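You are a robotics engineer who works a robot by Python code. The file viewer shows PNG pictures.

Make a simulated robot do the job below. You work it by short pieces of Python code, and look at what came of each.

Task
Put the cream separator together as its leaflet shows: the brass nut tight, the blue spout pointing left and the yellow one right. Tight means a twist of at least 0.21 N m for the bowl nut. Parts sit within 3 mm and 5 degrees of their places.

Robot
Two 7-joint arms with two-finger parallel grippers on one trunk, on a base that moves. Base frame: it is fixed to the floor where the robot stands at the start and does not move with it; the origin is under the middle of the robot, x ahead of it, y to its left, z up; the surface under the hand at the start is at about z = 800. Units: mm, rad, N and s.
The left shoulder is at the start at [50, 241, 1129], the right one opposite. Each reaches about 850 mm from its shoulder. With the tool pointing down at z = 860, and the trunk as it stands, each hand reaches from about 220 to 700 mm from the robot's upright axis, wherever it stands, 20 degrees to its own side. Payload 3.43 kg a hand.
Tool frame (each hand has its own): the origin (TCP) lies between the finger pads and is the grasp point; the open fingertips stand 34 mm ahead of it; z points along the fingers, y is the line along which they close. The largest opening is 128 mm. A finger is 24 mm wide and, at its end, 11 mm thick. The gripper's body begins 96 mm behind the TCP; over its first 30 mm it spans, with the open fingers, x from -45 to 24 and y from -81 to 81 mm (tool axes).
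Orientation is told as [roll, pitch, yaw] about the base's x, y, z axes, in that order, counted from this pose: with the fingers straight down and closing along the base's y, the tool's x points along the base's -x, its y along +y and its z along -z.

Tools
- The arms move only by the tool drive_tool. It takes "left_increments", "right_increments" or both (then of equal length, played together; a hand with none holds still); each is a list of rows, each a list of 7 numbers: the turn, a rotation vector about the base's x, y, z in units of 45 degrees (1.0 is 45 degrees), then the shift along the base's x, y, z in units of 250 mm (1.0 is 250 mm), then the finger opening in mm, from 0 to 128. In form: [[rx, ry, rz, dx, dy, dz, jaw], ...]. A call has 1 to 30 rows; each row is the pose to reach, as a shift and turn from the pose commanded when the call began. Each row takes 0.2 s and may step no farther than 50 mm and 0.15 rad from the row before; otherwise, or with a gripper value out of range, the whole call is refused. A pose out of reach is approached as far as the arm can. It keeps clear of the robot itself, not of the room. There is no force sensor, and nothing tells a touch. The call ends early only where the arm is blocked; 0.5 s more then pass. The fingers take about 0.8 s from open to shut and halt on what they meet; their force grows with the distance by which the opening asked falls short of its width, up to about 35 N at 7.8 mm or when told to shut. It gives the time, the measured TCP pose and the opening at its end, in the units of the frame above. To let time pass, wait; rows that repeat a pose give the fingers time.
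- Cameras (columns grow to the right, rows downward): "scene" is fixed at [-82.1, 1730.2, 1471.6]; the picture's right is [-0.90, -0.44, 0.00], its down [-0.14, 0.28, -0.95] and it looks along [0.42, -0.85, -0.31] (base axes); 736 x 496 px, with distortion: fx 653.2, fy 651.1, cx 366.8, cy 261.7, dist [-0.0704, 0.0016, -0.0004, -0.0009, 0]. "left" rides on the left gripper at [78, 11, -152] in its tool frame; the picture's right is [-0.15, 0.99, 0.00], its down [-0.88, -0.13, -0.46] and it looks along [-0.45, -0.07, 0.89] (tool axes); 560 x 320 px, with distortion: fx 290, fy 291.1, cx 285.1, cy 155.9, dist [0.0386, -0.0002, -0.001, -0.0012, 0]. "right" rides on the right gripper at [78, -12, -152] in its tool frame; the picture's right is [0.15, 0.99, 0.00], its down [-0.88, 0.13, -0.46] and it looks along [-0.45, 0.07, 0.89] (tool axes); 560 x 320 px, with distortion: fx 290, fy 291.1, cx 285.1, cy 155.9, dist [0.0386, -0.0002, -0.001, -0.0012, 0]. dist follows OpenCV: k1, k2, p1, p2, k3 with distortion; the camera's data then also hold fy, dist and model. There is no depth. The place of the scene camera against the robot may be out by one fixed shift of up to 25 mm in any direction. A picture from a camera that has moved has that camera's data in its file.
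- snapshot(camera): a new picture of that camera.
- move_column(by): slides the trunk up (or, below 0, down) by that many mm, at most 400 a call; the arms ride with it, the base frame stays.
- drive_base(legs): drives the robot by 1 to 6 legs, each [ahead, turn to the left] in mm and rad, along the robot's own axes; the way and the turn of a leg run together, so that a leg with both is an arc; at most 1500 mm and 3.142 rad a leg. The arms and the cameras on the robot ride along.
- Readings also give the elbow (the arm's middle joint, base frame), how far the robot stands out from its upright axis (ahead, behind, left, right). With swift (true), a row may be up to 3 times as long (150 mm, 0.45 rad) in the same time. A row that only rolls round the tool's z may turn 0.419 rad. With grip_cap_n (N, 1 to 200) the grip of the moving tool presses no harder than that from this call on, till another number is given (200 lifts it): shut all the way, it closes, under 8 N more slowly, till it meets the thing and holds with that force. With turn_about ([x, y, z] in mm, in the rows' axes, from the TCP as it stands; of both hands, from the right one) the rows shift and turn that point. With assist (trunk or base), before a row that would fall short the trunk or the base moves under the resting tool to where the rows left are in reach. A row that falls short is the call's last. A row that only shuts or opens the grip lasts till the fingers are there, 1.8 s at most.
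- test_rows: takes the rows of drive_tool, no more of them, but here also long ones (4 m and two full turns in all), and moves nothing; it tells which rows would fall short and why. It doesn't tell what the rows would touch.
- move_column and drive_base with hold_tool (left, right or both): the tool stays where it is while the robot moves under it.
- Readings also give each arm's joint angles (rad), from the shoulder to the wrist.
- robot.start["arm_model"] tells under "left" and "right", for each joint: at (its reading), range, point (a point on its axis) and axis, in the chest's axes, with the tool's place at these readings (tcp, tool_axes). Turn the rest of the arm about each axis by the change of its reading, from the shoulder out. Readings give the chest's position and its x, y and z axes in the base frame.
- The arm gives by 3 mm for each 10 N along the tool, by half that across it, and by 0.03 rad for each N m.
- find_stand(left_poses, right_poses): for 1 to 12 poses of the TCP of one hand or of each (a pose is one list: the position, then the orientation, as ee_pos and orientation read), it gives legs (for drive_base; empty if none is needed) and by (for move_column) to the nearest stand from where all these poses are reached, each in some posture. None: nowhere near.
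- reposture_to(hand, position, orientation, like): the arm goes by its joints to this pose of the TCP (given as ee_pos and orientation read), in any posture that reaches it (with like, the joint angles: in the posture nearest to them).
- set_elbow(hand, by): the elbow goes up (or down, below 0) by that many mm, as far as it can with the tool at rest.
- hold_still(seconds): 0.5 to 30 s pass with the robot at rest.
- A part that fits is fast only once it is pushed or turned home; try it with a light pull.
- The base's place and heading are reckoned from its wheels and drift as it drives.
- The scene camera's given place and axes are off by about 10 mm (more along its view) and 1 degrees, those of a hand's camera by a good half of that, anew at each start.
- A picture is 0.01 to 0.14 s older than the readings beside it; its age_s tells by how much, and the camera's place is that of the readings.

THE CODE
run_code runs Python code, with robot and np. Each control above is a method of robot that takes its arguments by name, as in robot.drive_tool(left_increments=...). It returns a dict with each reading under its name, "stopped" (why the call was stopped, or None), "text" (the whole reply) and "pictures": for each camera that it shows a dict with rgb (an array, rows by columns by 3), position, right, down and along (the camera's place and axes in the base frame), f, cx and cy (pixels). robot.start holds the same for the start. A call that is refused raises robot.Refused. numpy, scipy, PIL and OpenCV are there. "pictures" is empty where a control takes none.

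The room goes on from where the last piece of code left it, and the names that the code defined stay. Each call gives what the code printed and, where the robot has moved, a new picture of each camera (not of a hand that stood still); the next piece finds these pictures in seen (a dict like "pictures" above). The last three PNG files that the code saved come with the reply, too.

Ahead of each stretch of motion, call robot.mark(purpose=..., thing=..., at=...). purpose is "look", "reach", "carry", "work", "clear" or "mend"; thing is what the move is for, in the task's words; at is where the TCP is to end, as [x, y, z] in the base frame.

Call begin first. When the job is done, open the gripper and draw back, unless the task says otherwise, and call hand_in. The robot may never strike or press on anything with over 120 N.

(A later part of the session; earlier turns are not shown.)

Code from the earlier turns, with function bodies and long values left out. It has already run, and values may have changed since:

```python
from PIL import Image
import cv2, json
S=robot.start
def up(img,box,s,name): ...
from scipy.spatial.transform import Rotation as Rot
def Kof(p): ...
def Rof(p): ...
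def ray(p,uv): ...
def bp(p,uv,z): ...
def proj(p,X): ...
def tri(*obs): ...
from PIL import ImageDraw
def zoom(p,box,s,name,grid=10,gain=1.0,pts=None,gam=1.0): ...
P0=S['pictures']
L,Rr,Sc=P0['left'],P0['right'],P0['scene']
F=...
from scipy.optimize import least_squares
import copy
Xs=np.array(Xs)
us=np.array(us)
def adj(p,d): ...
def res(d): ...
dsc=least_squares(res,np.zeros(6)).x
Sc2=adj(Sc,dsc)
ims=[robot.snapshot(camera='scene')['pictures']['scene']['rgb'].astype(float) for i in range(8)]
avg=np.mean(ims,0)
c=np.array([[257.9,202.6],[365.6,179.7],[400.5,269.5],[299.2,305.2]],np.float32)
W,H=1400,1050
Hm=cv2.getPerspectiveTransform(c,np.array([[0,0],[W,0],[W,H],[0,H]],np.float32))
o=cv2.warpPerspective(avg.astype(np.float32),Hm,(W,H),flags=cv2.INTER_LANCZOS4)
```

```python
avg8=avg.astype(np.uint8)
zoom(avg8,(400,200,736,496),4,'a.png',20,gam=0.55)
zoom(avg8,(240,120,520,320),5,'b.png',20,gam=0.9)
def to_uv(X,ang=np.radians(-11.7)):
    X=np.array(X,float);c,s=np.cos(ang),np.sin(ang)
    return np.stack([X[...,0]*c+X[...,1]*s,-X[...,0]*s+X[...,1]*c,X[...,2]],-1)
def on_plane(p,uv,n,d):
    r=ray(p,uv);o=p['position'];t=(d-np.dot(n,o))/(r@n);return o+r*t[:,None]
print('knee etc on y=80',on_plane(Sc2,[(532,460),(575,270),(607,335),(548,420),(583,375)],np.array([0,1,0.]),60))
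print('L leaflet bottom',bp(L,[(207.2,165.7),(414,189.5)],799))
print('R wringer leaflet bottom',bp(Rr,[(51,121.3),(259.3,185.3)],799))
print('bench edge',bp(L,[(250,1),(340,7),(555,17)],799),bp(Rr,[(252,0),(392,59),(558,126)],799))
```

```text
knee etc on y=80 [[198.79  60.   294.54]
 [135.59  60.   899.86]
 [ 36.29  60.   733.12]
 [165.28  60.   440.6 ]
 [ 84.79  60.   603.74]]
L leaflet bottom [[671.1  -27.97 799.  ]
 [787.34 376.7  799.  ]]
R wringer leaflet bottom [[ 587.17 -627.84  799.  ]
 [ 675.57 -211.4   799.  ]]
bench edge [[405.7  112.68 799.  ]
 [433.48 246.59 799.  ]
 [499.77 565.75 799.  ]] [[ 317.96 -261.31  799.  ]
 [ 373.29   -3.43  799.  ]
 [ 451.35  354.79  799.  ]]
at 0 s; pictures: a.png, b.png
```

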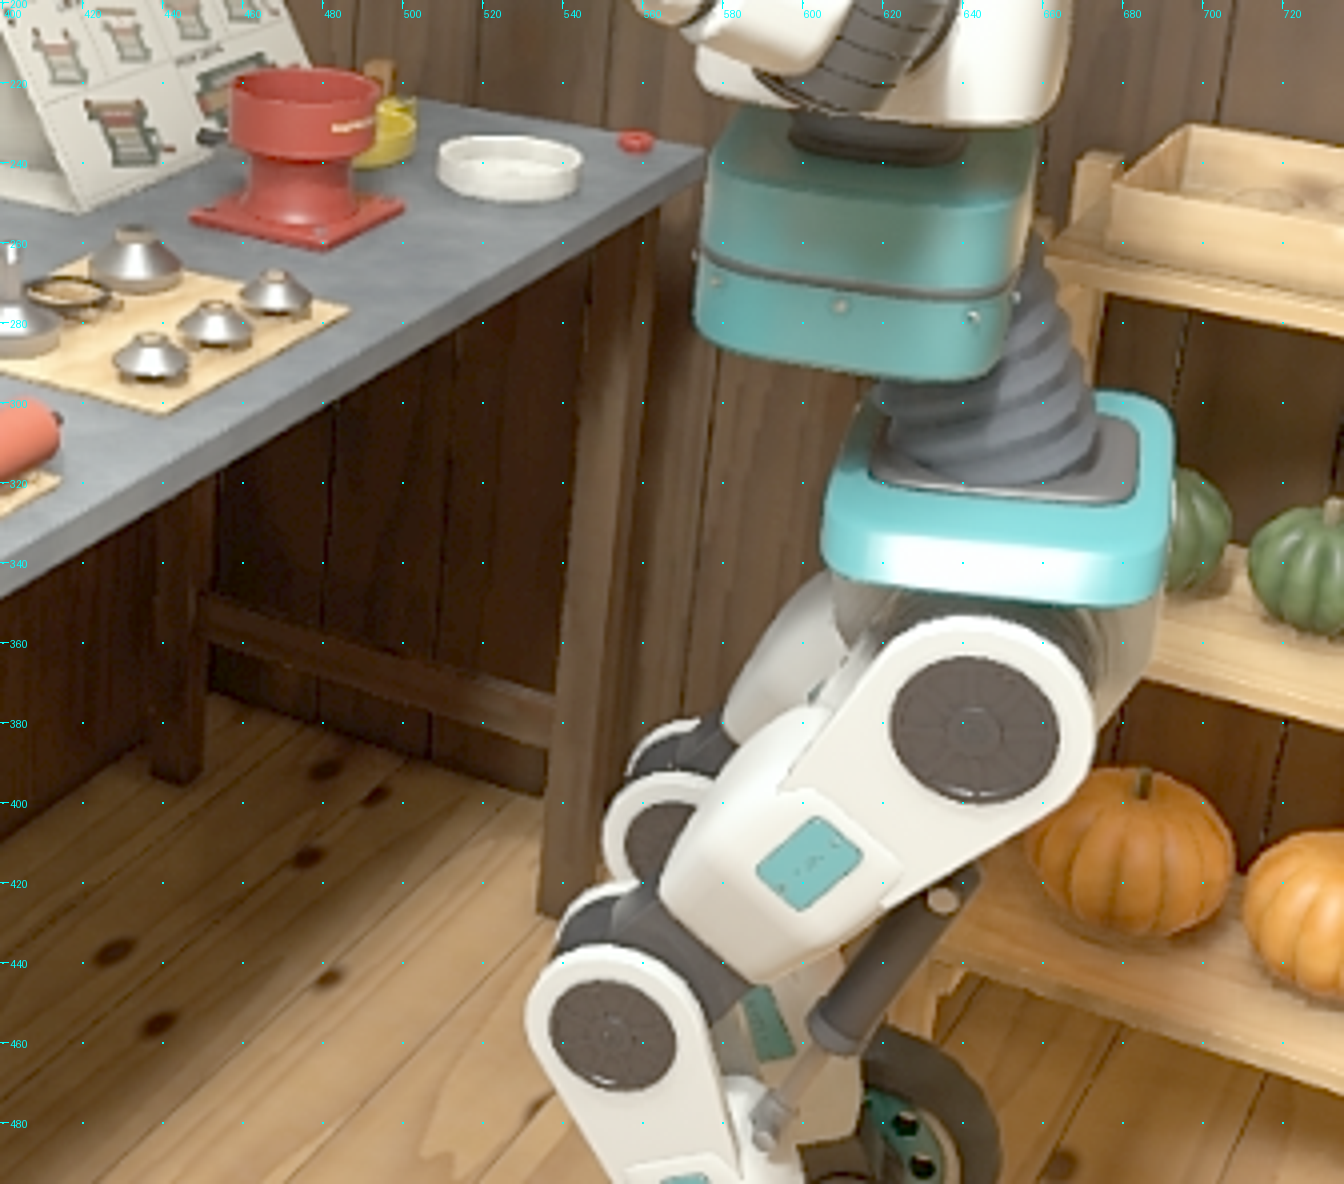

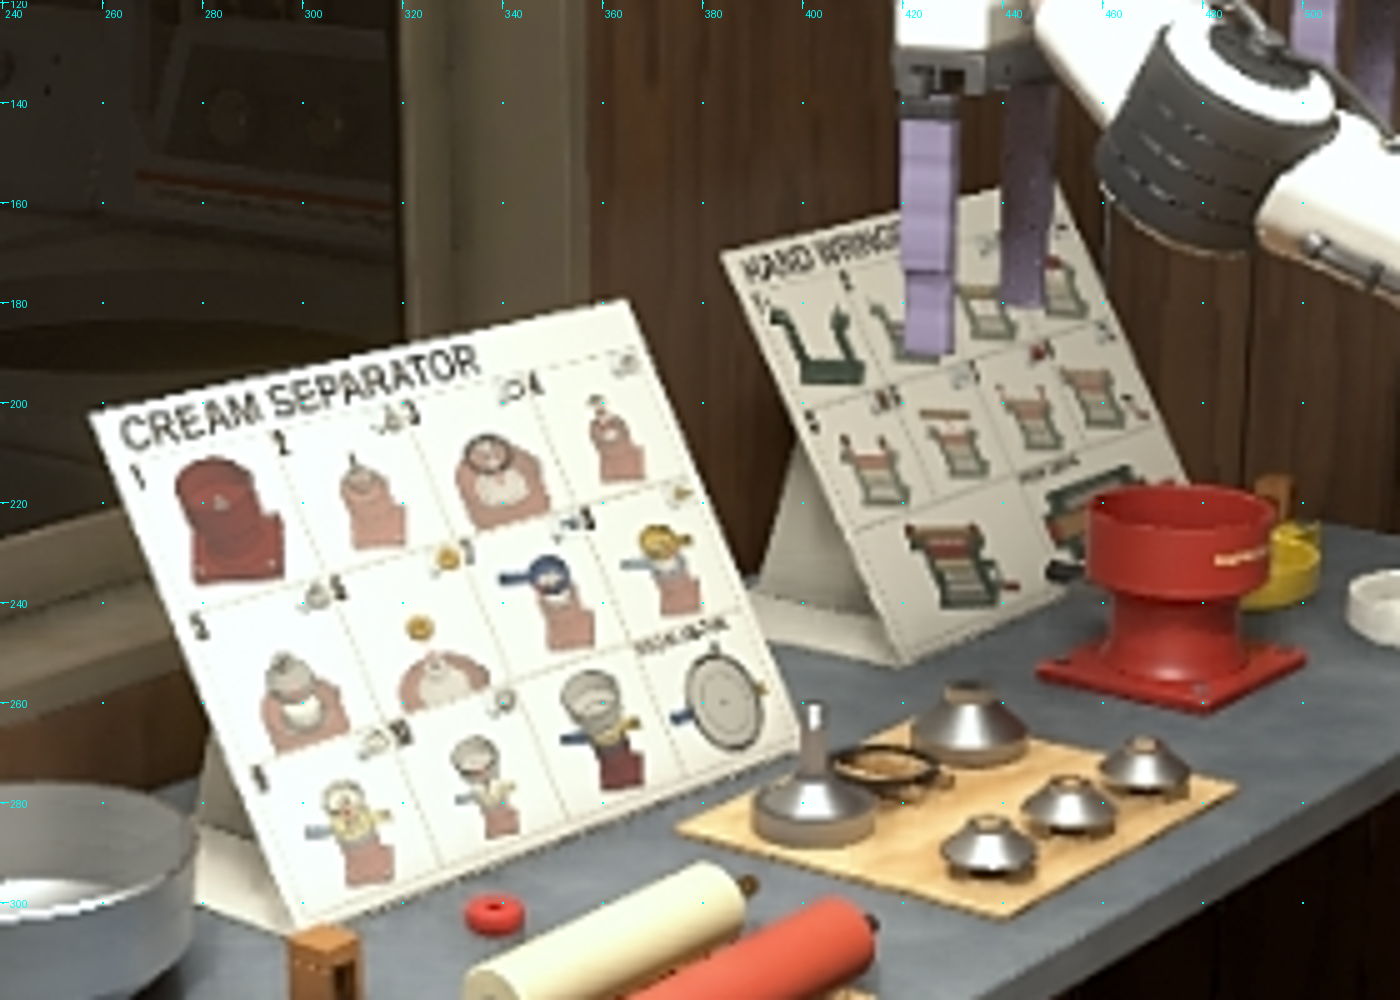

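```python
AM=S['arm_model']
R0=np.diag([-1.,1,-1])
def ori2R(o): return Rot.from_euler('xyz',o).as_matrix()@R0
def R2ori(R): return Rot.from_matrix(R@R0.T).as_euler('xyz')
def fk(h,q):
    m=AM[h];T=np.eye(4);pts=[]
    for i in range(7):
        a=np.array(m['axis'][i],float);a/=np.linalg.norm(a);p=np.array(m['point'][i],float)
        pts.append(T[:3,:3]@p+T[:3,3])
        R=Rot.from_rotvec(a*(q[i]-m['at'][i])).as_matrix();M=np.eye(4);M[:3,:3]=R;M[:3,3]=p-R@p;T=T@M
    return T[:3,:3]@np.array(m['tcp'])+T[:3,3],T[:3,:3]@np.array(m['tool_axes']).T,np.array(pts)
def ik(h,pos,R,stand=(0,0,0,1128),q0=None):
    x,y,th,cz=stand;Rz=Rot.from_euler('z',th).as_matrix()
    p=Rz.T@(np.array(pos,float)-[x,y,cz]);Rt=Rz.T@R
    m=AM[h];lo,hi=np.array(m['range']).T
    if q0 is None:q0=np.array(m['at'])
    q0=np.clip(q0,lo+.01,hi-.01)
    def r(q):
        a,b,_=fk(h,q);return np.r_[a-p,300*Rot.from_matrix(b@Rt.T).as_rotvec(),0.5*(q-q0),3*np.maximum(0,0.3-(q-lo)),3*np.maximum(0,0.3-(hi-q))]
    s=least_squares(r,q0,bounds=(lo,hi));return s.x,np.linalg.norm(s.fun[:6])
print(bp(Sc2,[(278,290),(385,243),(300,250)],799))
# tilt of leaflet
for nm,B,uv,wd in (('sepTL',np.array([787.3,376.7,799]),(257.5,202),(0.276,0.961,0)),('sepTR',np.array([671.1,-28,799]),(364.5,179.5),(0.276,0.961,0)),('wrTL',np.array([675.6,-211.4,799]),(383.5,169.5),(0.208,0.978,0))):
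    wd=np.array(wd);X=on_plane(Sc2,[uv],wd,wd@B)[0];print(nm,X,to_uv(X),np.linalg.norm(X-B))
    if nm=='sepTL': print(' back',on_plane(Sc2,[(278,290),(283,258)],wd,wd@B))
    if nm=='wrTL': print(' back',on_plane(Sc2,[(389,238),(399,209)],wd,wd@B))
def toolframe(p,r,h):
    return ori2R(r[h+'_orientation']),np.array(r[h+'_ee_pos'])
Rt,pt=toolframe(Rr,S,'right')
for uv in [(29,217),(55,217),(0,237),(505,265),(535,268),(559,297),(280,243)]:
    X=bp(Rr,uv,pt[2]+96);print(uv,Rt.T@(X-pt))
print('tank',bp(Sc2,[(246,290),(278.7,285),(213,295),(250,276),(238,303.5)],890))
zoom(avg8,(400,40,540,200),7,'a.png',10,gam=0.7)
```

```text
[[ 903.32  297.14  799.  ]
 [ 824.28 -251.89  799.  ]
 [1048.34  -53.86  799.  ]]
sepTL [ 928.04  336.28 1059.77] [ 840.56  517.49 1059.77] 299.0730054138197
 back [[863.45 354.83 825.45]
 [837.24 362.36 922.84]]
sepTR [ 811.11  -68.21 1057.69] [ 808.09   97.69 1057.69] 296.88717533799615
wrTL [ 827.31 -243.67 1059.  ] [ 859.54  -70.83 1059.  ] 302.75424603386705
 back [[ 803.09 -238.51  823.41]
 [ 763.2  -230.03  932.28]]
(29, 217) [ 23.92 -62.77 -96.06]
(55, 217) [ 24.68 -57.1  -96.06]
(0, 237) [ 16.83 -70.57 -96.07]
(505, 265) [ 25.58  54.42 -95.95]
(535, 268) [ 25.87  62.17 -95.94]
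(559, 297) [ 16.85  73.71 -95.93]
(280, 243) [ 23.9  -4.  -96. ]
tank [[836.49 529.77 890.  ]
 [784.07 465.56 890.  ]
 [887.67 592.03 890.  ]
 [888.24 441.89 890.  ]
 [800.54 609.75 890.  ]]
at 0 s; pictures: a.png
```

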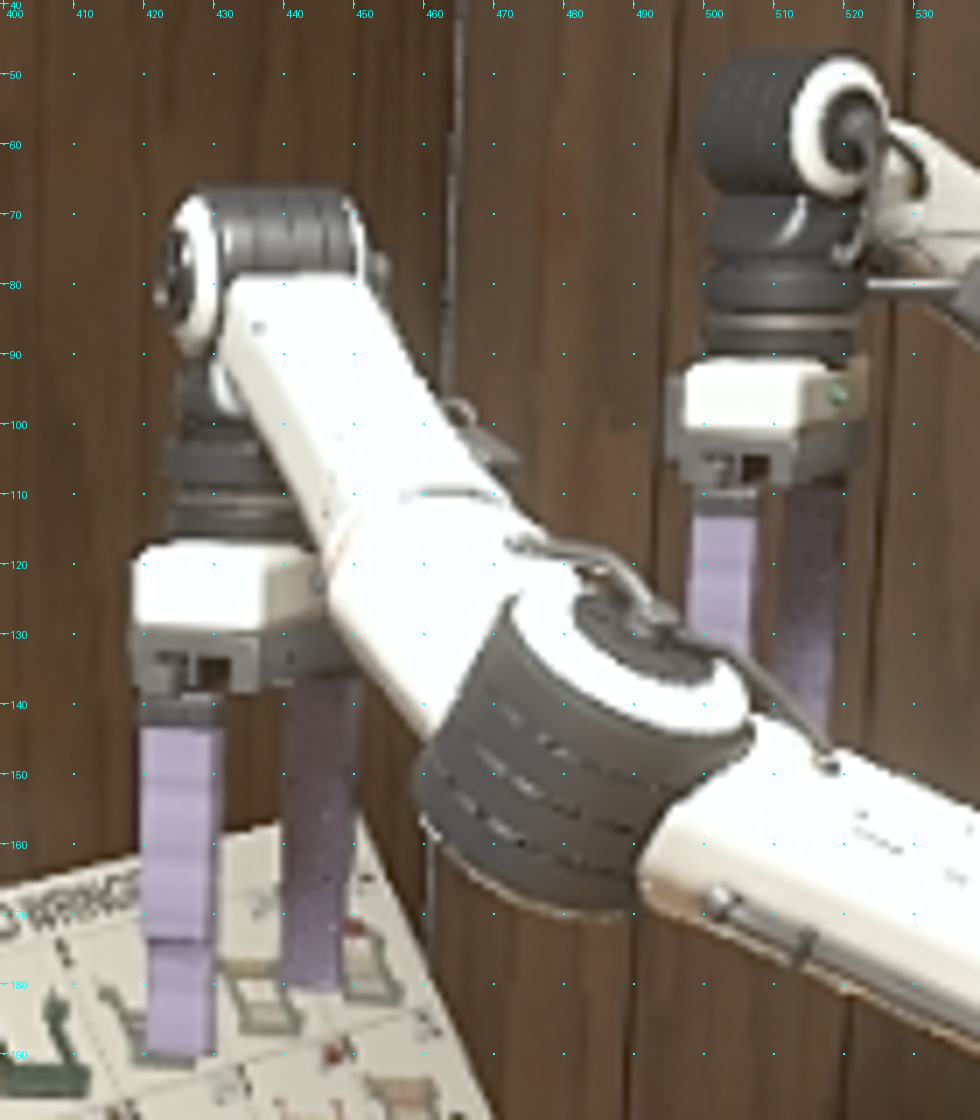

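```python
def Ry(yaw,pitch=0,roll=0): return ori2R([np.radians(roll),np.radians(pitch),np.radians(yaw)])
targets={'base':((585,112,880),-12),'ring':((565,33,850),-12),'disc3':((488,135,845),-12),'disc1':((452,-31,845),-12),'disc1up':((452,-31,1000),-12),'hous':((514,-281,920),-12),'housup':((514,-281,1040),-12),'nut':((833,-152,835),-12),'nutup':((800,-145,1000),-12)}
for st in [(160,0,15,1128),(160,0,15,1200),(140,0,18,1128),(180,0,8,1128),(130,0,0,1128)]:
    print(st);s=(st[0],st[1],np.radians(st[2]),st[3])
    for k,(p,yw) in targets.items():
        q,e=ik('right',p,Ry(yw),s,q0=np.array([1.7,0.6,-1.2,1.5,-1.0,1.5,-2.1]));print('  ',k,q,round(e,1))
poses=[list(p)+[0,0,np.radians(yw)] for p,yw in targets.values()]
try: print(robot.find_stand(right_poses=poses)['text'])
except Exception as e: print(e)
```

```text
(160, 0, 15, 1128)
   base [ 1.62  0.22 -1.67  1.58 -1.52  1.48 -1.31] 0.0
   ring [ 1.52  0.48 -1.65  1.89 -1.64  1.49 -1.25] 0.0
   disc3 [ 1.55  0.1  -1.7   1.76 -1.62  1.45 -1.  ] 0.0
   disc1 [ 1.41  0.62 -1.61  2.37 -1.76  1.57 -0.91] 0.0
   disc1up [ 1.93  0.62 -1.48  2.31 -1.16  1.59 -0.96] 0.0
   hous [ 1.51  1.68 -1.39  2.42 -1.48  1.64 -1.92] 0.0
   housup [ 1.91  1.54 -1.32  2.28 -1.15  2.   -1.83] 0.0
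   nut [ 1.51  0.57 -1.66  0.88 -1.53  1.44 -2.36] 0.0
   nutup [ 1.82  0.64 -1.66  1.07 -1.43  1.72 -2.24] 0.0
(160, 0, 15, 1200)
   base [ 1.48  0.21 -1.72  1.55 -1.66  1.4  -1.32] 0.0
   ring [ 1.36  0.46 -1.7   1.83 -1.81  1.41 -1.27] 0.0
   disc3 [ 1.37  0.09 -1.75  1.7  -1.8   1.4  -1.03] 0.0
   disc1 [ 1.19  0.62 -1.68  2.29 -2.02  1.54 -0.97] 0.0
   disc1up [ 1.7   0.62 -1.55  2.38 -1.42  1.56 -0.91] 0.0
   hous [ 1.35  1.67 -1.55  2.41 -1.71  1.42 -1.92] 0.0
   housup [ 1.49  1.65 -1.17  2.39 -1.33  1.78 -1.9 ] 0.0
   nut [ 1.39  0.51 -1.68  0.76 -1.54  1.31 -2.41] 0.0
   nutup [ 1.66  0.68 -1.61  1.14 -1.52  1.62 -2.21] 0.0
(140, 0, 18, 1128)
   base [ 1.61  0.29 -1.66  1.57 -1.53  1.49 -1.34] 0.0
   ring [ 1.51  0.55 -1.64  1.88 -1.65  1.49 -1.29] 0.0
   disc3 [ 1.54  0.18 -1.69  1.77 -1.62  1.45 -1.03] 0.0
   disc1 [ 1.41  0.7  -1.6   2.37 -1.76  1.56 -0.95] 0.0
   disc1up [ 1.9   0.7  -1.47  2.3  -1.17  1.63 -0.99] 0.0
   hous [ 1.5   1.73 -1.39  2.39 -1.48  1.64 -1.96] 0.0
   housup [ 1.2   1.6  -0.62  2.25 -1.17  2.01 -1.87] 0.0
   nut [ 1.5   0.6  -1.66  0.8  -1.52  1.44 -2.41] 0.0
   nutup [ 1.82  0.68 -1.68  1.01 -1.43  1.72 -2.28] 0.0
(180, 0, 8, 1128)
   base [ 1.64  0.06 -1.68  1.51 -1.5   1.47 -1.35] 0.0
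   ring [ 1.54  0.31 -1.67  1.83 -1.63  1.47 -1.27] 0.0
   disc3 [ 1.57 -0.05 -1.72  1.7  -1.59  1.42 -1.04] 0.0
   disc1 [ 1.44  0.46 -1.64  2.32 -1.75  1.56 -0.93] 0.0
   disc1up [ 1.95  0.48 -1.49  2.26 -1.15  1.55 -1.  ] 0.0
   hous [ 1.51  1.5  -1.39  2.4  -1.48  1.65 -1.88] 0.0
   housup [ 2.3   1.39 -1.77  2.26 -1.12  1.88 -1.86] 0.0
   nut [ 1.51  0.39 -1.68  0.79 -1.52  1.44 -2.39] 0.0
   nutup [ 1.8   0.47 -1.63  1.   -1.42  1.71 -2.26] 0.0
(130, 0, 0, 1128)
   base [ 1.6  -0.17 -1.66  1.12 -1.5   1.5  -1.64] 0.0
   ring [ 1.57  0.11 -1.7   1.5  -1.56  1.44 -1.55] 0.0
   disc3 [ 1.52 -0.19 -1.67  1.42 -1.61  1.48 -1.32] 0.0
   disc1 [ 1.5   0.35 -1.67  2.07 -1.68  1.5  -1.21] 0.0
   disc1up [ 1.89  0.36 -1.51  2.01 -1.23  1.59 -1.27] 0.0
   hous [ 1.56  1.14 -1.46  2.1  -1.52  1.66 -1.97] 0.0
   housup [ 2.13  1.07 -1.74  1.98 -1.2   1.76 -2.01] 0.0
   nut [ 1.5  -0.07 -1.87  0.13 -1.3   1.38 -2.73] 39.6
   nutup [ 1.76 -0.09 -1.81  0.13 -1.3   1.68 -2.71] 20.0
legs: [[0.0, 0.464], [167.7, 0.0], [0.0, -0.202]]
by: 0.0
at 0 s; pictures: scene
```

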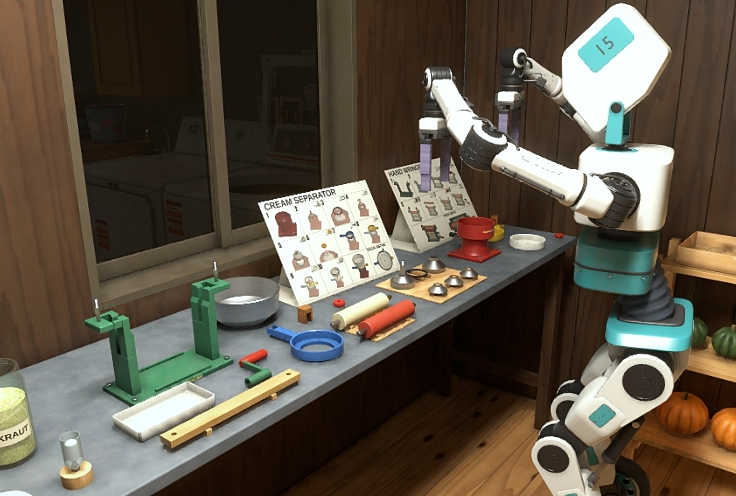

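```python
def tool_of(r,h): return ori2R(r[h+'_orientation']),np.array(r[h+'_ee_pos'],float)
def tcam(p,Rt,pt):
    q=dict(p);q['position']=Rt.T@(np.array(p['position'])-pt);R=Rof(p)@Rt
    q['right'],q['down'],q['along']=R;return q
TC={h:tcam(P0[h],*tool_of(S,h)) for h in('left','right')}
for h in TC: print(h,TC[h]['position'],np.round(Rof(TC[h]),4))
def tips(w): return np.array([[x,s*(w/2+t),z] for s in(-1,1) for x,t,z in((12,0,34),(-12,0,34),(12,11,34),(12,0,0),(-12,0,0))])
def avgshot(cam,n=6):
    rs=[robot.snapshot(camera=cam) for i in range(n)]
    p=dict(rs[-1]['pictures'][cam]);p['rgb']=np.clip(np.mean([r['pictures'][cam]['rgb'].astype(float) for r in rs],0)+.5,0,255).astype(np.uint8);return p
pr=avgshot('right');pl=avgshot('left')
def side(names,out):
    ims=[Image.open(n) for n in names];W=sum(i.width for i in ims);H=max(i.height for i in ims)
    o=Image.new('RGB',(W,H));x=0
    for i in ims:o.paste(i,(x,0));x+=i.width
    o.save(out)
for h,p,nm in(('right',pr,'a.png'),('left',pl,'b.png')):
    uv=proj(TC[h],tips(128));print(h,uv)
    zoom(p,(150,85,210,180),10,'/tmp/1.png',10,gam=0.7,pts=uv);zoom(p,(355,85,415,180),10,'/tmp/2.png',10,gam=0.6,pts=uv);side(['/tmp/1.png','/tmp/2.png'],nm)
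print(robot.snapshot(camera='right').keys())
```

```text
left [  77.08   12.28 -151.55] [[-0.15  0.99 -0.  ]
 [-0.88 -0.13 -0.45]
 [-0.45 -0.07  0.89]]
right [  76.4   -10.45 -151.41] [[ 0.15  0.99  0.  ]
 [-0.88  0.13 -0.45]
 [-0.45  0.07  0.89]]
right [[189.71 102.65]
 [189.85 136.3 ]
 [172.39 100.1 ]
 [171.52 120.81]
 [172.76 159.27]
 [379.2  129.75]
 [369.37 160.54]
 [394.84 131.92]
 [396.13 151.82]
 [383.64 186.48]]
left [[188.63 130.85]
 [198.61 161.54]
 [172.96 133.01]
 [171.27 153.1 ]
 [183.93 187.63]
 [377.44 104.01]
 [377.49 137.43]
 [394.6  101.49]
 [394.94 122.35]
 [393.94 160.5 ]]
dict_keys(['stopped', 'text', 'taken', 'pictures'])
at 0 s; pictures: 1.png, 2.png, b.png
```

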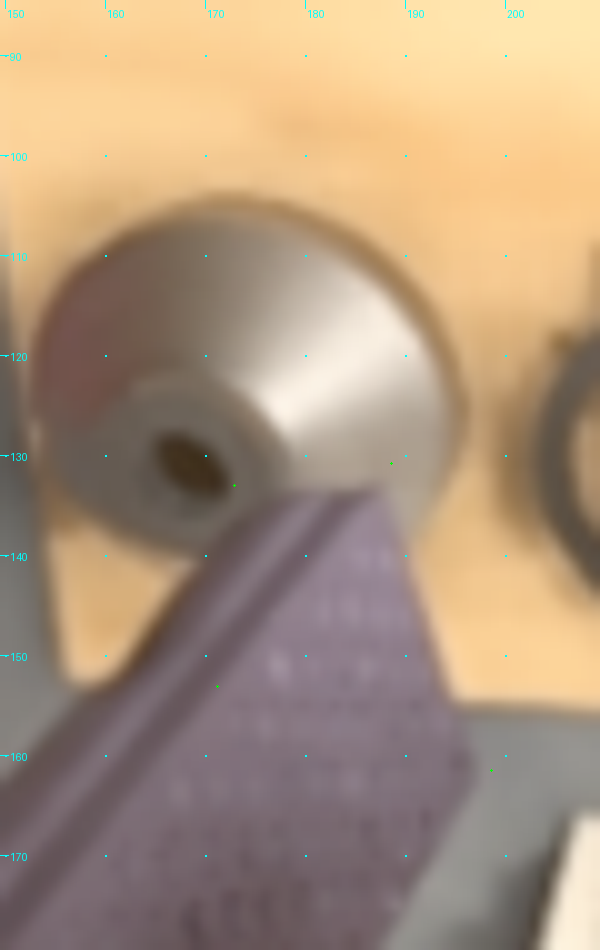

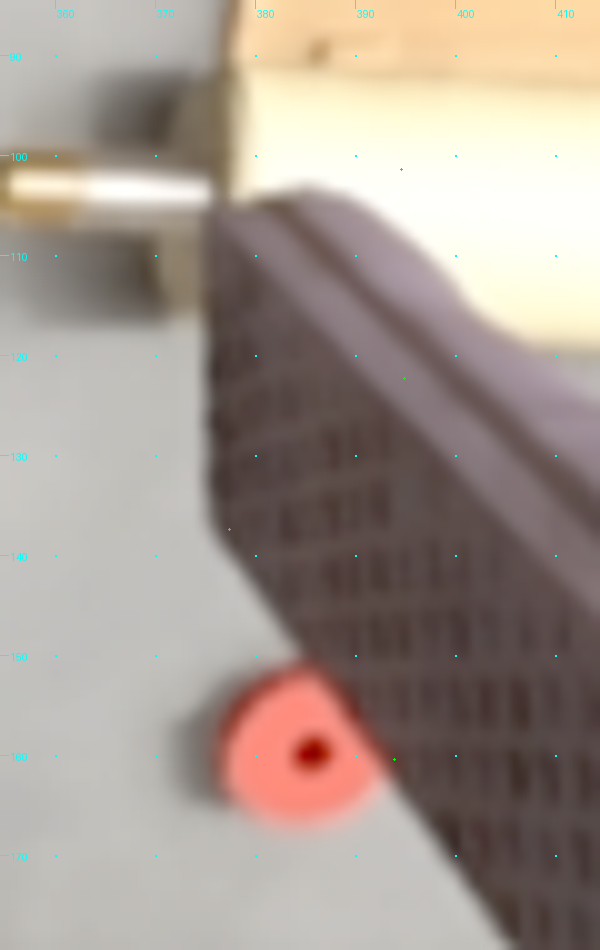

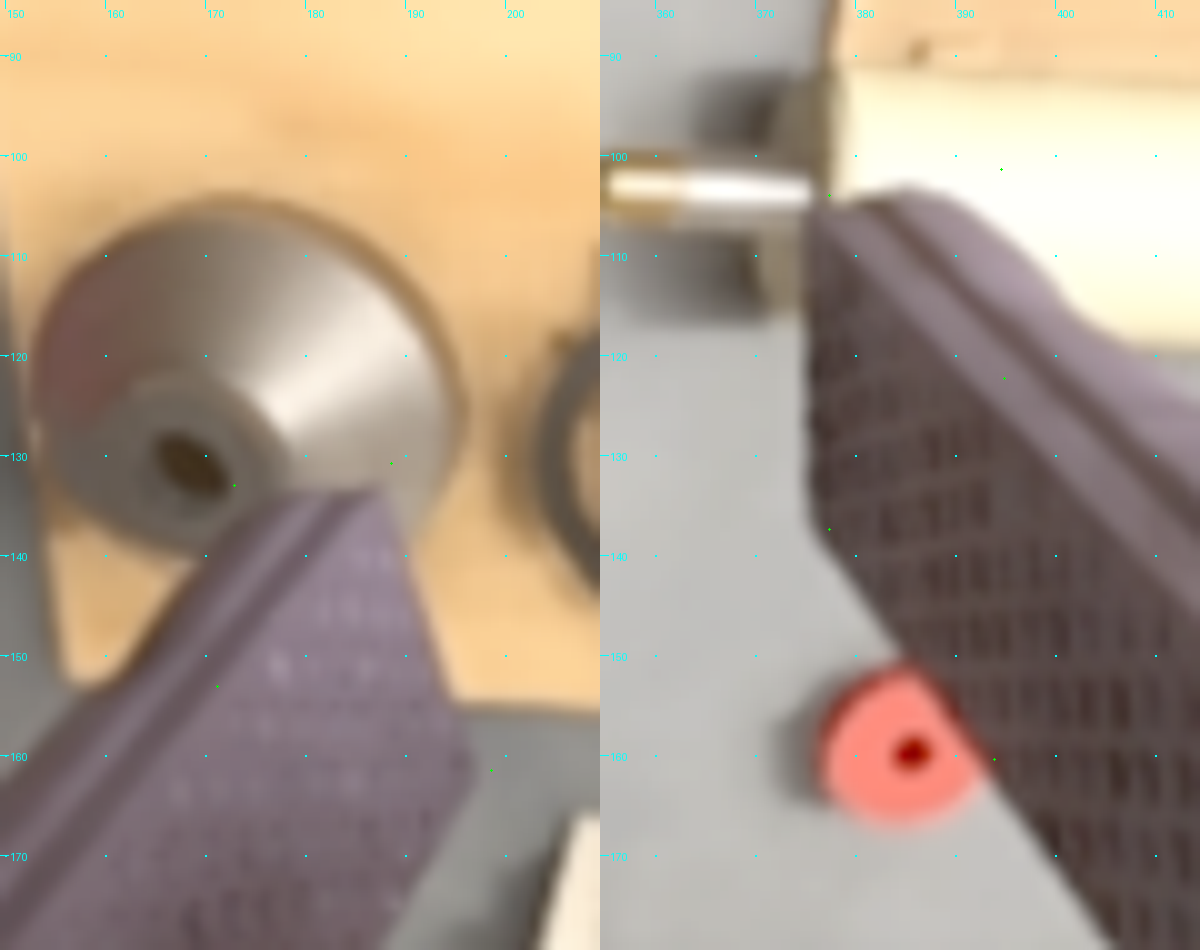

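```python
def zim(p,box,s,grid=10,gain=1.0,pts=None,gam=1.0,curves=None):
    img=p['rgb'] if isinstance(p,dict) else p
    x0,y0,x1,y1=[int(b) for b in box];x0=max(x0,0);y0=max(y0,0);x1=min(x1,img.shape[1]);y1=min(y1,img.shape[0])
    a=img[y0:y1,x0:x1].astype(float)
    a=np.clip(255*(a*gain/255)**gam,0,255).astype(np.uint8)
    im=Image.fromarray(a).resize(((x1-x0)*s,(y1-y0)*s),Image.BICUBIC)
    d=ImageDraw.Draw(im)
    if grid:
        for x in range(-(-x0//grid)*grid,x1,grid):
            X=(x-x0+.5)*s; d.line([(X,0),(X,8)],fill=(0,255,255)); d.text((X+2,8),str(x),fill=(0,255,255))
            for y in range(-(-y0//grid)*grid,y1,grid):
                Y=(y-y0+.5)*s; d.point([(X,Y),(X+1,Y),(X,Y+1),(X+1,Y+1)],fill=(0,255,255))
        for y in range(-(-y0//grid)*grid,y1,grid):
            Y=(y-y0+.5)*s; d.line([(0,Y),(8,Y)],fill=(0,255,255)); d.text((10,Y-4),str(y),fill=(0,255,255))
    if pts is not None:
        for u,v in np.array(pts).reshape(-1,2):
            X=(u-x0+.5)*s;Y=(v-y0+.5)*s; d.ellipse([X-1.2,Y-1.2,X+1.2,Y+1.2],fill=(0,255,0))
    return im
def save(name,*ims):
    W=sum(i.width for i in ims);H=max(i.height for i in ims)
    o=Image.new('RGB',(W,H));x=0
    for i in ims:o.paste(i,(x,0));x+=i.width
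    o.save(name)
uv=proj(TC['right'],tips(128))
save('a.png',zim(pr,(150,85,210,180),10,10,gam=0.7,pts=uv),zim(pr,(355,105,415,200),10,10,gam=0.6,pts=uv))
save('b.png',zim(pl,(240,95,300,160),14,10))
save('c.png',zim(avg8,(383,250,490,305),12,10))
print(pr['position'],P0['right']['position'])
```

```text
[ 317.6 -206.3 1346.9] [ 317.6 -206.3 1346.9]
at 0 s; pictures: a.png, b.png, c.png
```

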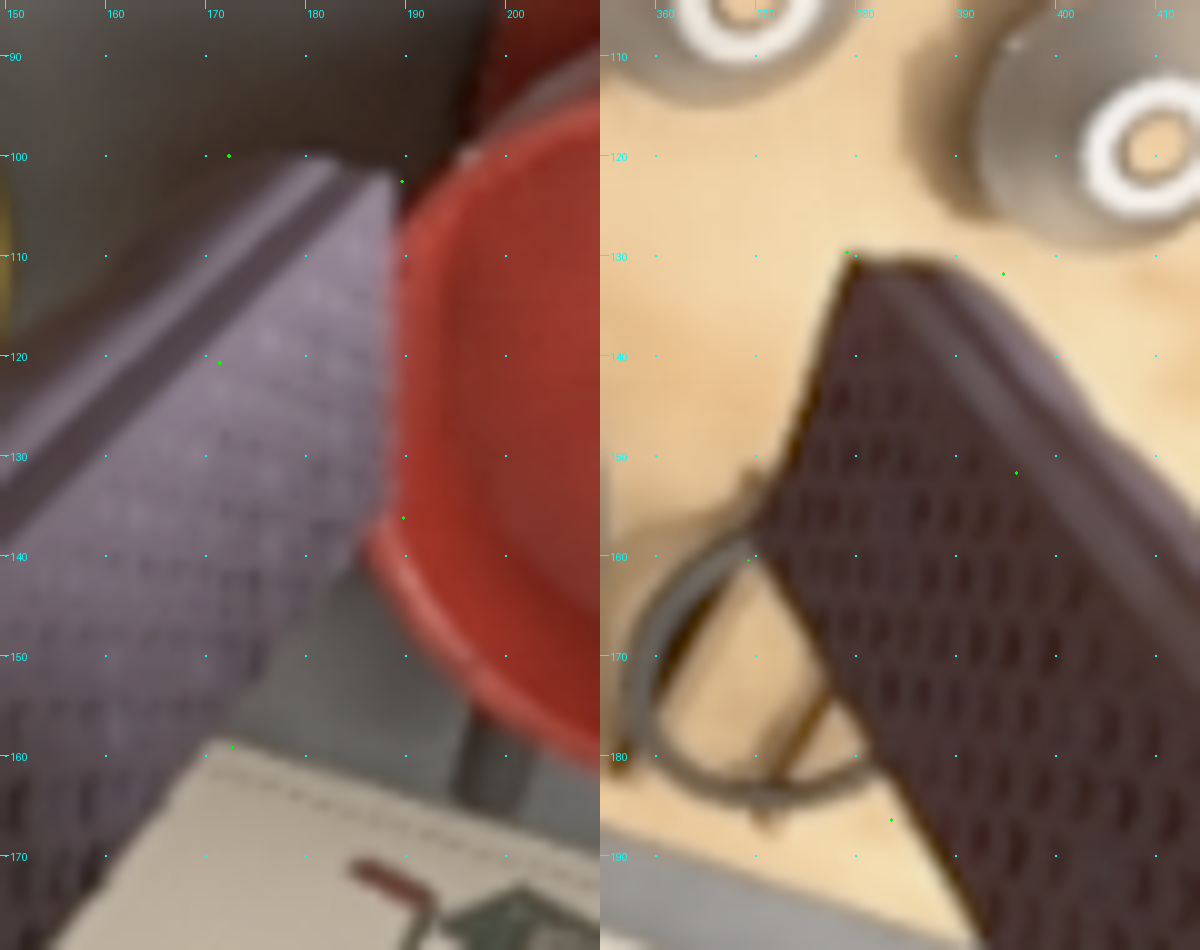

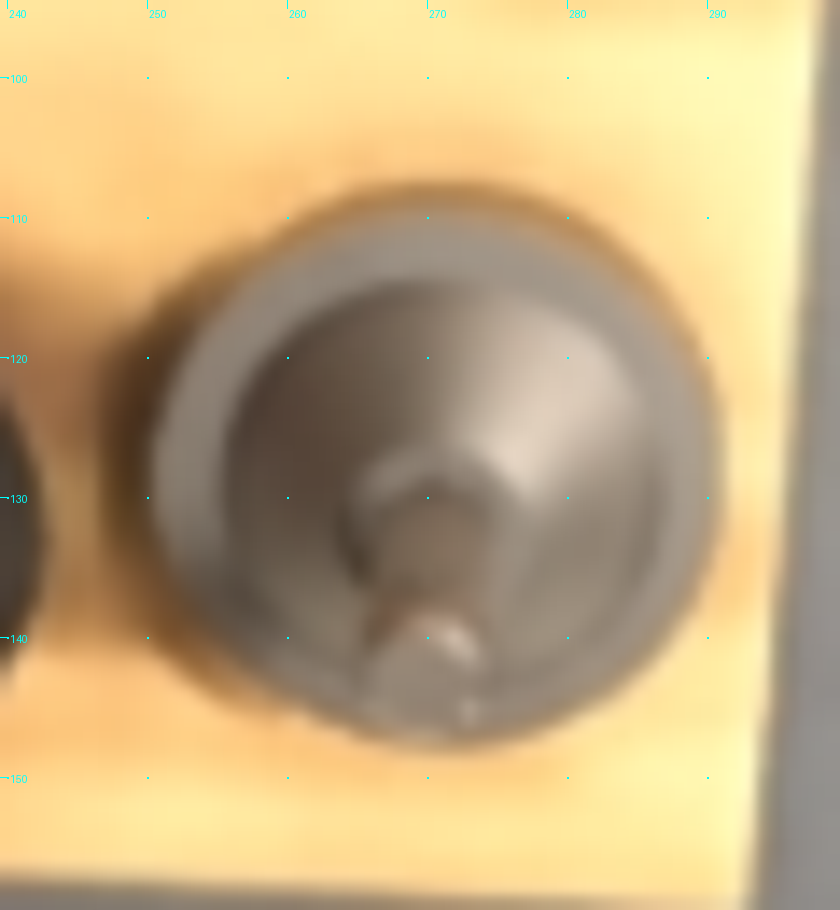

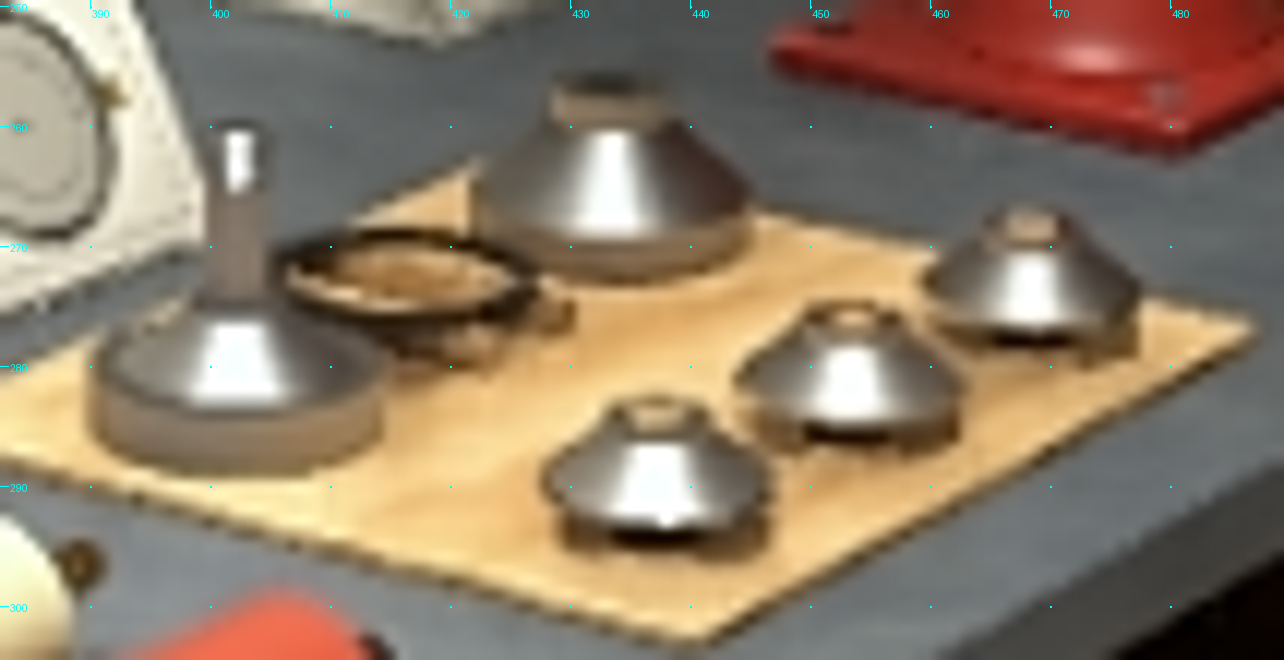

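```python
LOG=[]
def keep(r,tag=''):
    global cur
    cur=r;LOG.append((tag,r));return r
def show(r,hs=('right',)):
    print('t',r['t'],'stopped',r['stopped'],'base',r['robot x, y, heading'],'chest',r['chest position'])
    for h in hs: print(h,r[h+'_ee_pos'],r[h+'_orientation'],r[h+'_gripper_width'],'q',r[h+'_joint angles'],'elb',r[h+'_elbow'])
keep(S,'start')
robot.mark(purpose='reach',thing='bowl base',at=[585,112,885])
r=keep(robot.drive_base(legs=[[163,0.227]]),'standA');print(r['text'])
```

```text
t: 1.8
left_ee_pos: [609.2, 279.6, 1148.4]
left_orientation: [-0.001, 0.0, 0.229]
left_gripper_width: 128.2
left_joint angles: [1.991, 0.426, -1.4, 1.236, -1.295, 2.011, -2.236]
left_elbow: [388.6, 435.5, 1252.4]
right_ee_pos: [591.9, -80.4, 1195.7]
right_orientation: [-0.002, 0.0, 0.231]
right_gripper_width: 128.1
right_joint angles: [2.269, 0.668, -1.539, 1.564, -0.983, 2.011, -2.101]
right_elbow: [494.9, -331.9, 1292.8]
trunk travel left (down, up): [-300.0, 101.0]
robot x, y, heading: [158.1, 20.6, 0.232]
stands out: [543.0, 280.0, 419.0, 480.0]
chest position: [162.0, 20.1, 1129.2]
chest axes: [[0.9737, 0.2279, -0.0001], [-0.2279, 0.9737, -0.0001], [0.0001, 0.0001, 1.0]]
at 2 s; pictures: scene, right, left
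```

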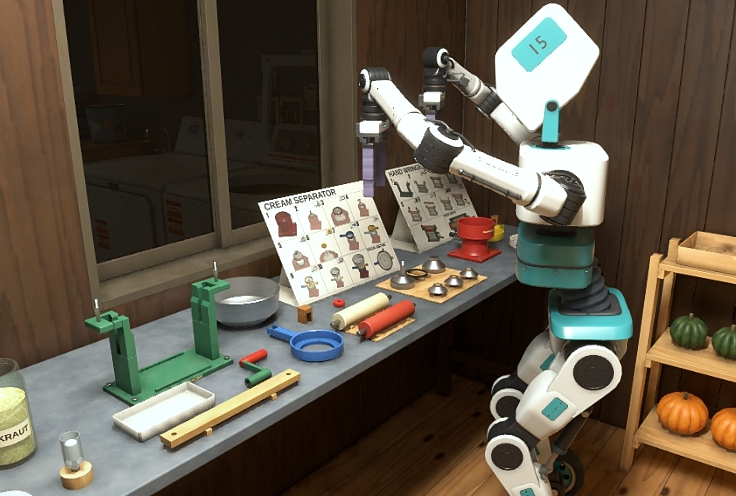

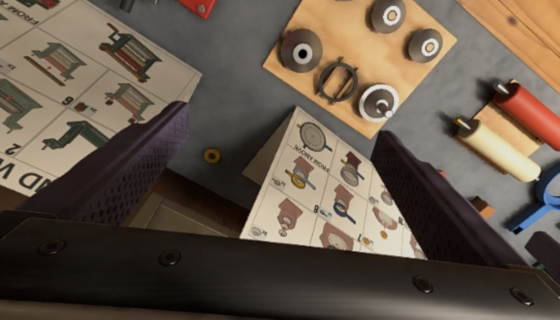

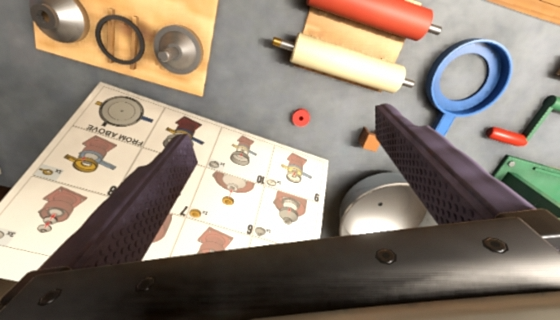

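```python
A_r=avgshot('right');A_l=avgshot('left');rA=cur
for h,p in(('right',A_r),('left',A_l)): print(tcam(p,*tool_of(cur,h))['position'])
save('a.png',zim(A_r,(235,100,435,265),6,0,gam=1.2).rotate(200,Image.BICUBIC,expand=False))
save('b.png',zim(A_l,(0,80,335,285),4,0,gam=2.0).rotate(180))
save('c.png',zim(A_r,(180,0,470,180),4,20))
```

```text
[  78.36  -11.56 -151.18]
[  76.64   11.14 -151.61]
at 2 s; pictures: a.png, b.png, c.png
```

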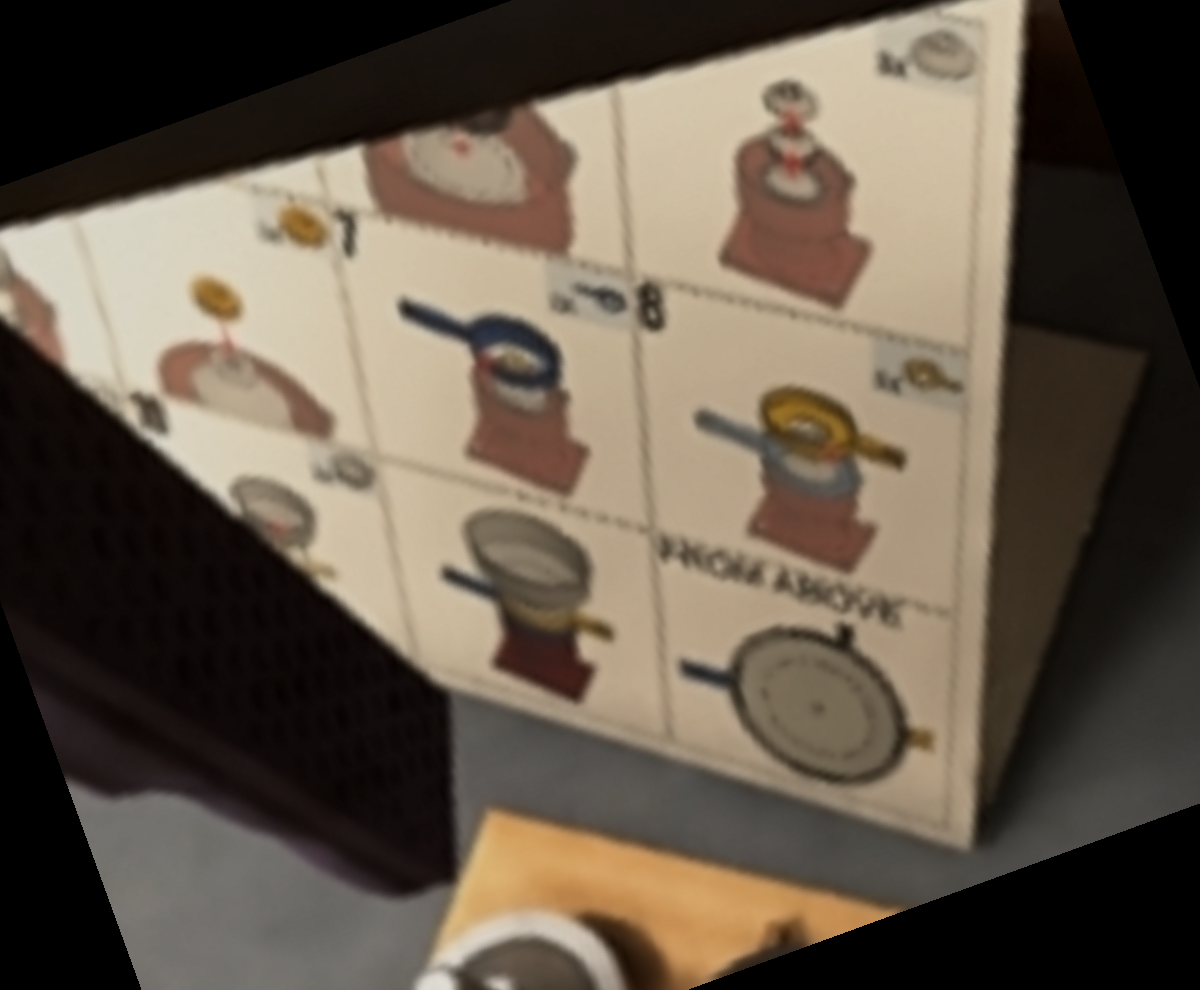

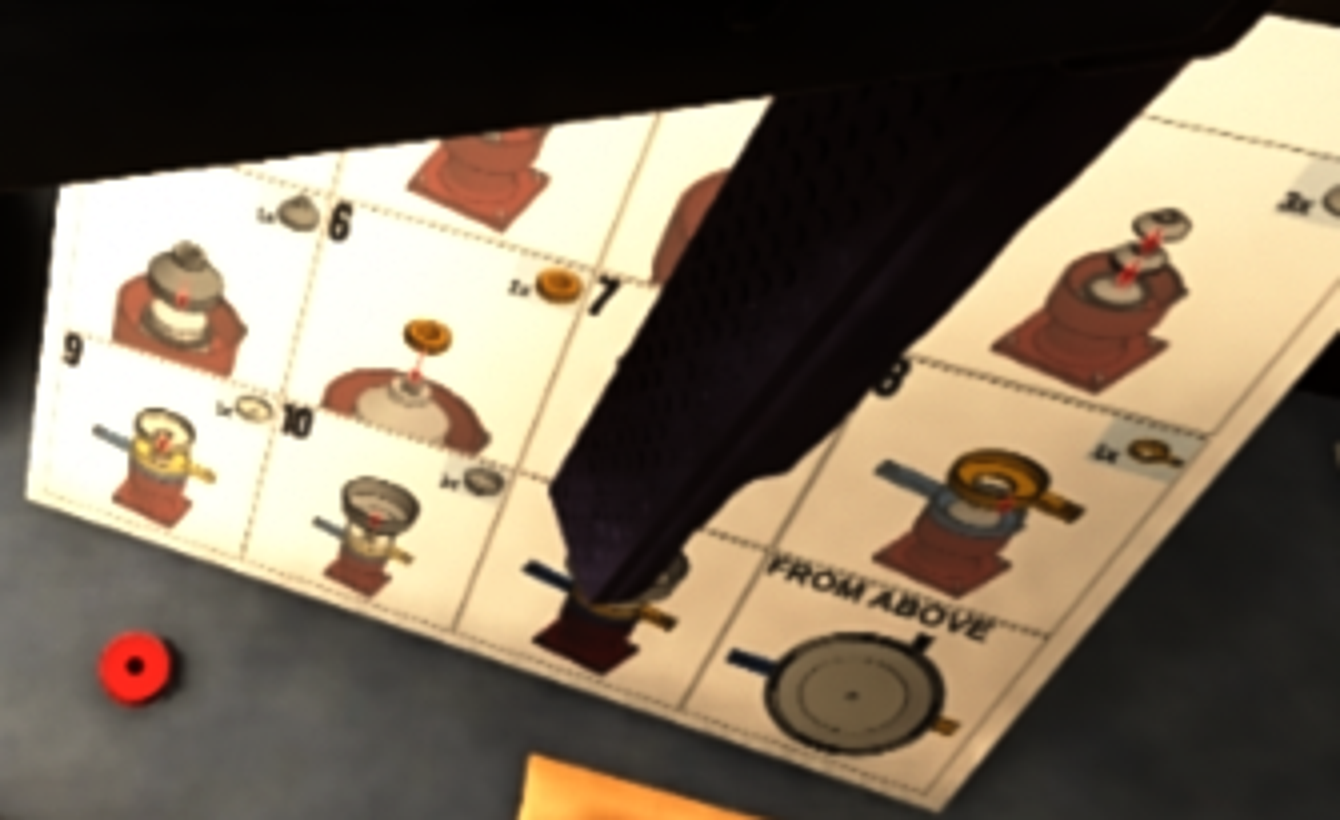

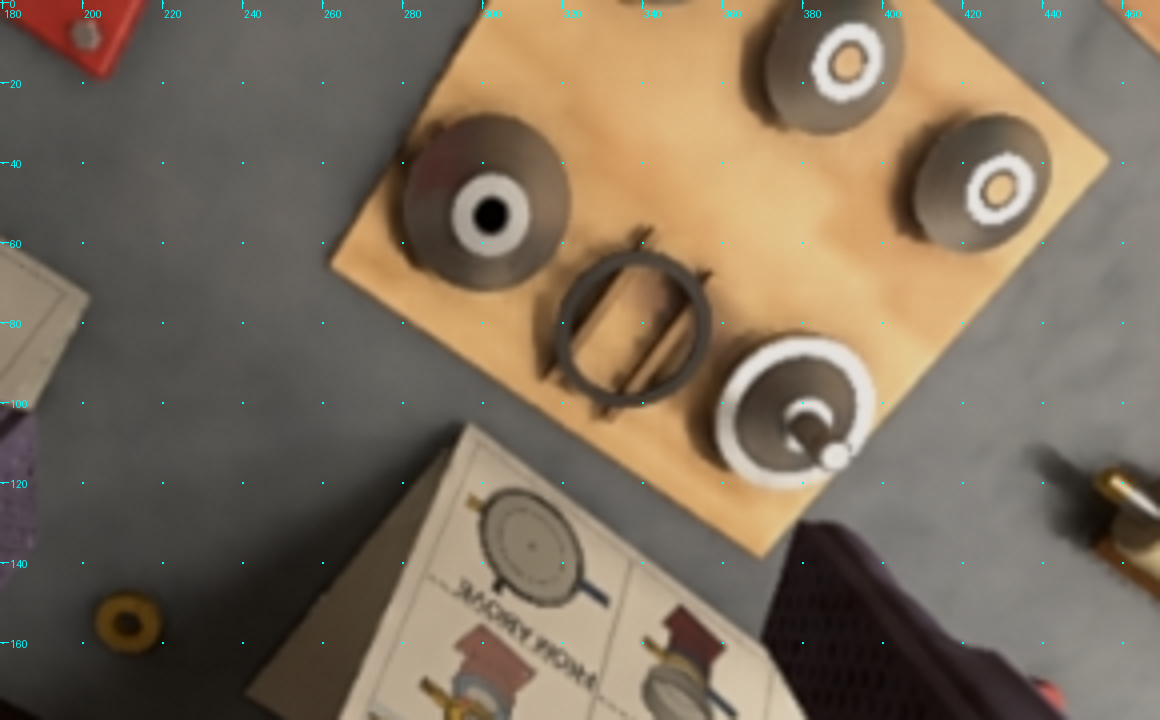

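```python
from scipy.spatial.transform import Slerp
CMD={}
def sync(h,r=None,jaw=None):
    r=r or cur
    CMD[h]={'p':np.array(r[h+'_ee_pos'],float),'R':ori2R(r[h+'_orientation']),'j':jaw if jaw is not None else CMD[h]['j']}
sync('left',jaw=128);sync('right',jaw=128)
def plan(h,wps,v=45.,w=0.14,acc=22.,blend=40.,vend=None):
    """wps: list of (pos,R|None,jaw|None[,vmax]); smooth path with rounded corners -> list of (p,R,j)"""
    c=CMD[h];P=[c['p']];Rs=[c['R']];J=[c['j']];V=[v]
    for x in wps:
        P.append(np.array(x[0],float) if x[0] is not None else P[-1]);Rs.append(x[1] if x[1] is not None else Rs[-1]);J.append(x[2] if x[2] is not None else J[-1]);V.append(x[3] if len(x)>3 else v)
    P=np.array(P);n=len(P)-1;sl=Slerp(np.arange(n+1),Rot.from_matrix(np.array(Rs)))
    ts=np.linspace(0,n,n*400+1);pos=np.array([np.interp(ts,np.arange(n+1),P[:,k]) for k in range(3)]).T
    ln=np.linalg.norm(np.diff(P,axis=0),axis=1)
    for i in range(1,n):
        if ln[i-1]<1e-3 or ln[i]<1e-3: continue
        b=blend[i-1] if hasattr(blend,'__len__') else blend
        if b<=0: continue
        fa=min(b/ln[i-1],0.5 if i>1 else 0.8);fb=min(b/ln[i],0.5 if i<n-1 else 0.8)
        m=(ts>=i-fa)&(ts<=i+fb);s=((ts[m]-(i-fa))/(fa+fb))[:,None]
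        A=P[i]+(P[i-1]-P[i])*fa;B=P[i]+(P[i+1]-P[i])*fb
        pos[m]=(1-s)**2*A+2*s*(1-s)*P[i]+s*s*B
    rr=sl(ts);dp=np.linalg.norm(np.diff(pos,axis=0),axis=1);dr=(rr[1:]*rr[:-1].inv()).magnitude()
    ds=np.maximum(np.maximum(dp,dr*v/w),1e-6)
    vm=np.array(V)[np.minimum(ts.astype(int)+1,n)].astype(float);vm[0]=0.0;vm[-1]=0.0
    for i in range(1,len(vm)): vm[i]=min(vm[i],np.sqrt(vm[i-1]**2+2*acc*ds[i-1]))
    for i in range(len(vm)-2,-1,-1): vm[i]=min(vm[i],np.sqrt(vm[i+1]**2+2*acc*ds[i]))
    T=np.r_[0,np.cumsum(2*ds/(vm[1:]+vm[:-1]))];N=max(1,int(np.ceil(T[-1])))
    out=[]
    for k in range(1,N+1):
        t=np.interp(T[-1]*k/N,T,ts)
        out.append((np.array([np.interp(t,ts,pos[:,a]) for a in range(3)]),sl([min(t,n)]).as_matrix()[0],float(np.interp(t,np.arange(n+1),J))))
    return out
def rows_of(h,path):
    c=CMD[h]
    return [[float(a) for a in np.r_[Rot.from_matrix(R@c['R'].T).as_rotvec()/(np.pi/4),(p-c['p'])/250,np.clip(j,0,128)]] for p,R,j in path]
def run(paths,tag='',test=False,quiet=False,**kw):
    n=max(len(p) for p in paths.values());assert n<=30,n
    paths={h:p+[p[-1]]*(n-len(p)) for h,p in paths.items()}
    args={h+'_increments':rows_of(h,p) for h,p in paths.items()}
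    if test:
        print(n,'rows:',robot.test_rows(**args)['text']);return
    r=keep(robot.drive_tool(**args,**kw),tag)
    for h,p in paths.items(): CMD[h]={'p':p[-1][0].copy(),'R':p[-1][1].copy(),'j':p[-1][2]}
    r['cmd']=copy.deepcopy(CMD)
    if not quiet:
        show(r,tuple(paths))
        for h in paths: print('  meas-cmd',h,np.array(r[h+'_ee_pos'])-CMD[h]['p'],np.round(Rot.from_matrix(ori2R(r[h+'_orientation'])@CMD[h]['R'].T).as_rotvec(),4).tolist())
    if r['stopped']: print('STOPPED',r['text'])
    return r
def jaw(h,j,tag='',**kw):
    c=CMD[h];return run({h:[(c['p'],c['R'],j)]},tag,**kw)
print('stem',tri((A_r,(388.3,113.2)),(A_l,(165.5,55))), bp(A_r,(378.3,102),814), 'nut',bp(A_r,(211.3,155.3),808))
pR=plan('right',[((580,105,965),Ry(-12),40)]);pL=plan('left',[((590,540,1090),Ry(-10),128)])
pR=[(CMD['right']['p'],CMD['right']['R'],128)]*0+pR
run({'right':pR,'left':pL},test=True)
```

```text
stem (array([605.92, 113.03, 874.22]), [array([-0.4,  0.8]), array([-0. , -1.2])]) [603.16 112.43 814.  ] nut [ 830.84 -151.01  808.  ]
9 rows: left hand would fall short: row 6, 7, 8, 9 (row 6: joint 6, 7 at its end (1 is at the shoulder); short by 21.0 mm and 0.035 rad; another posture of the arm reaches the last pose; with assist the robot looks for a place from which the rows are in reach)
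at 2 s; pictures: scene
```

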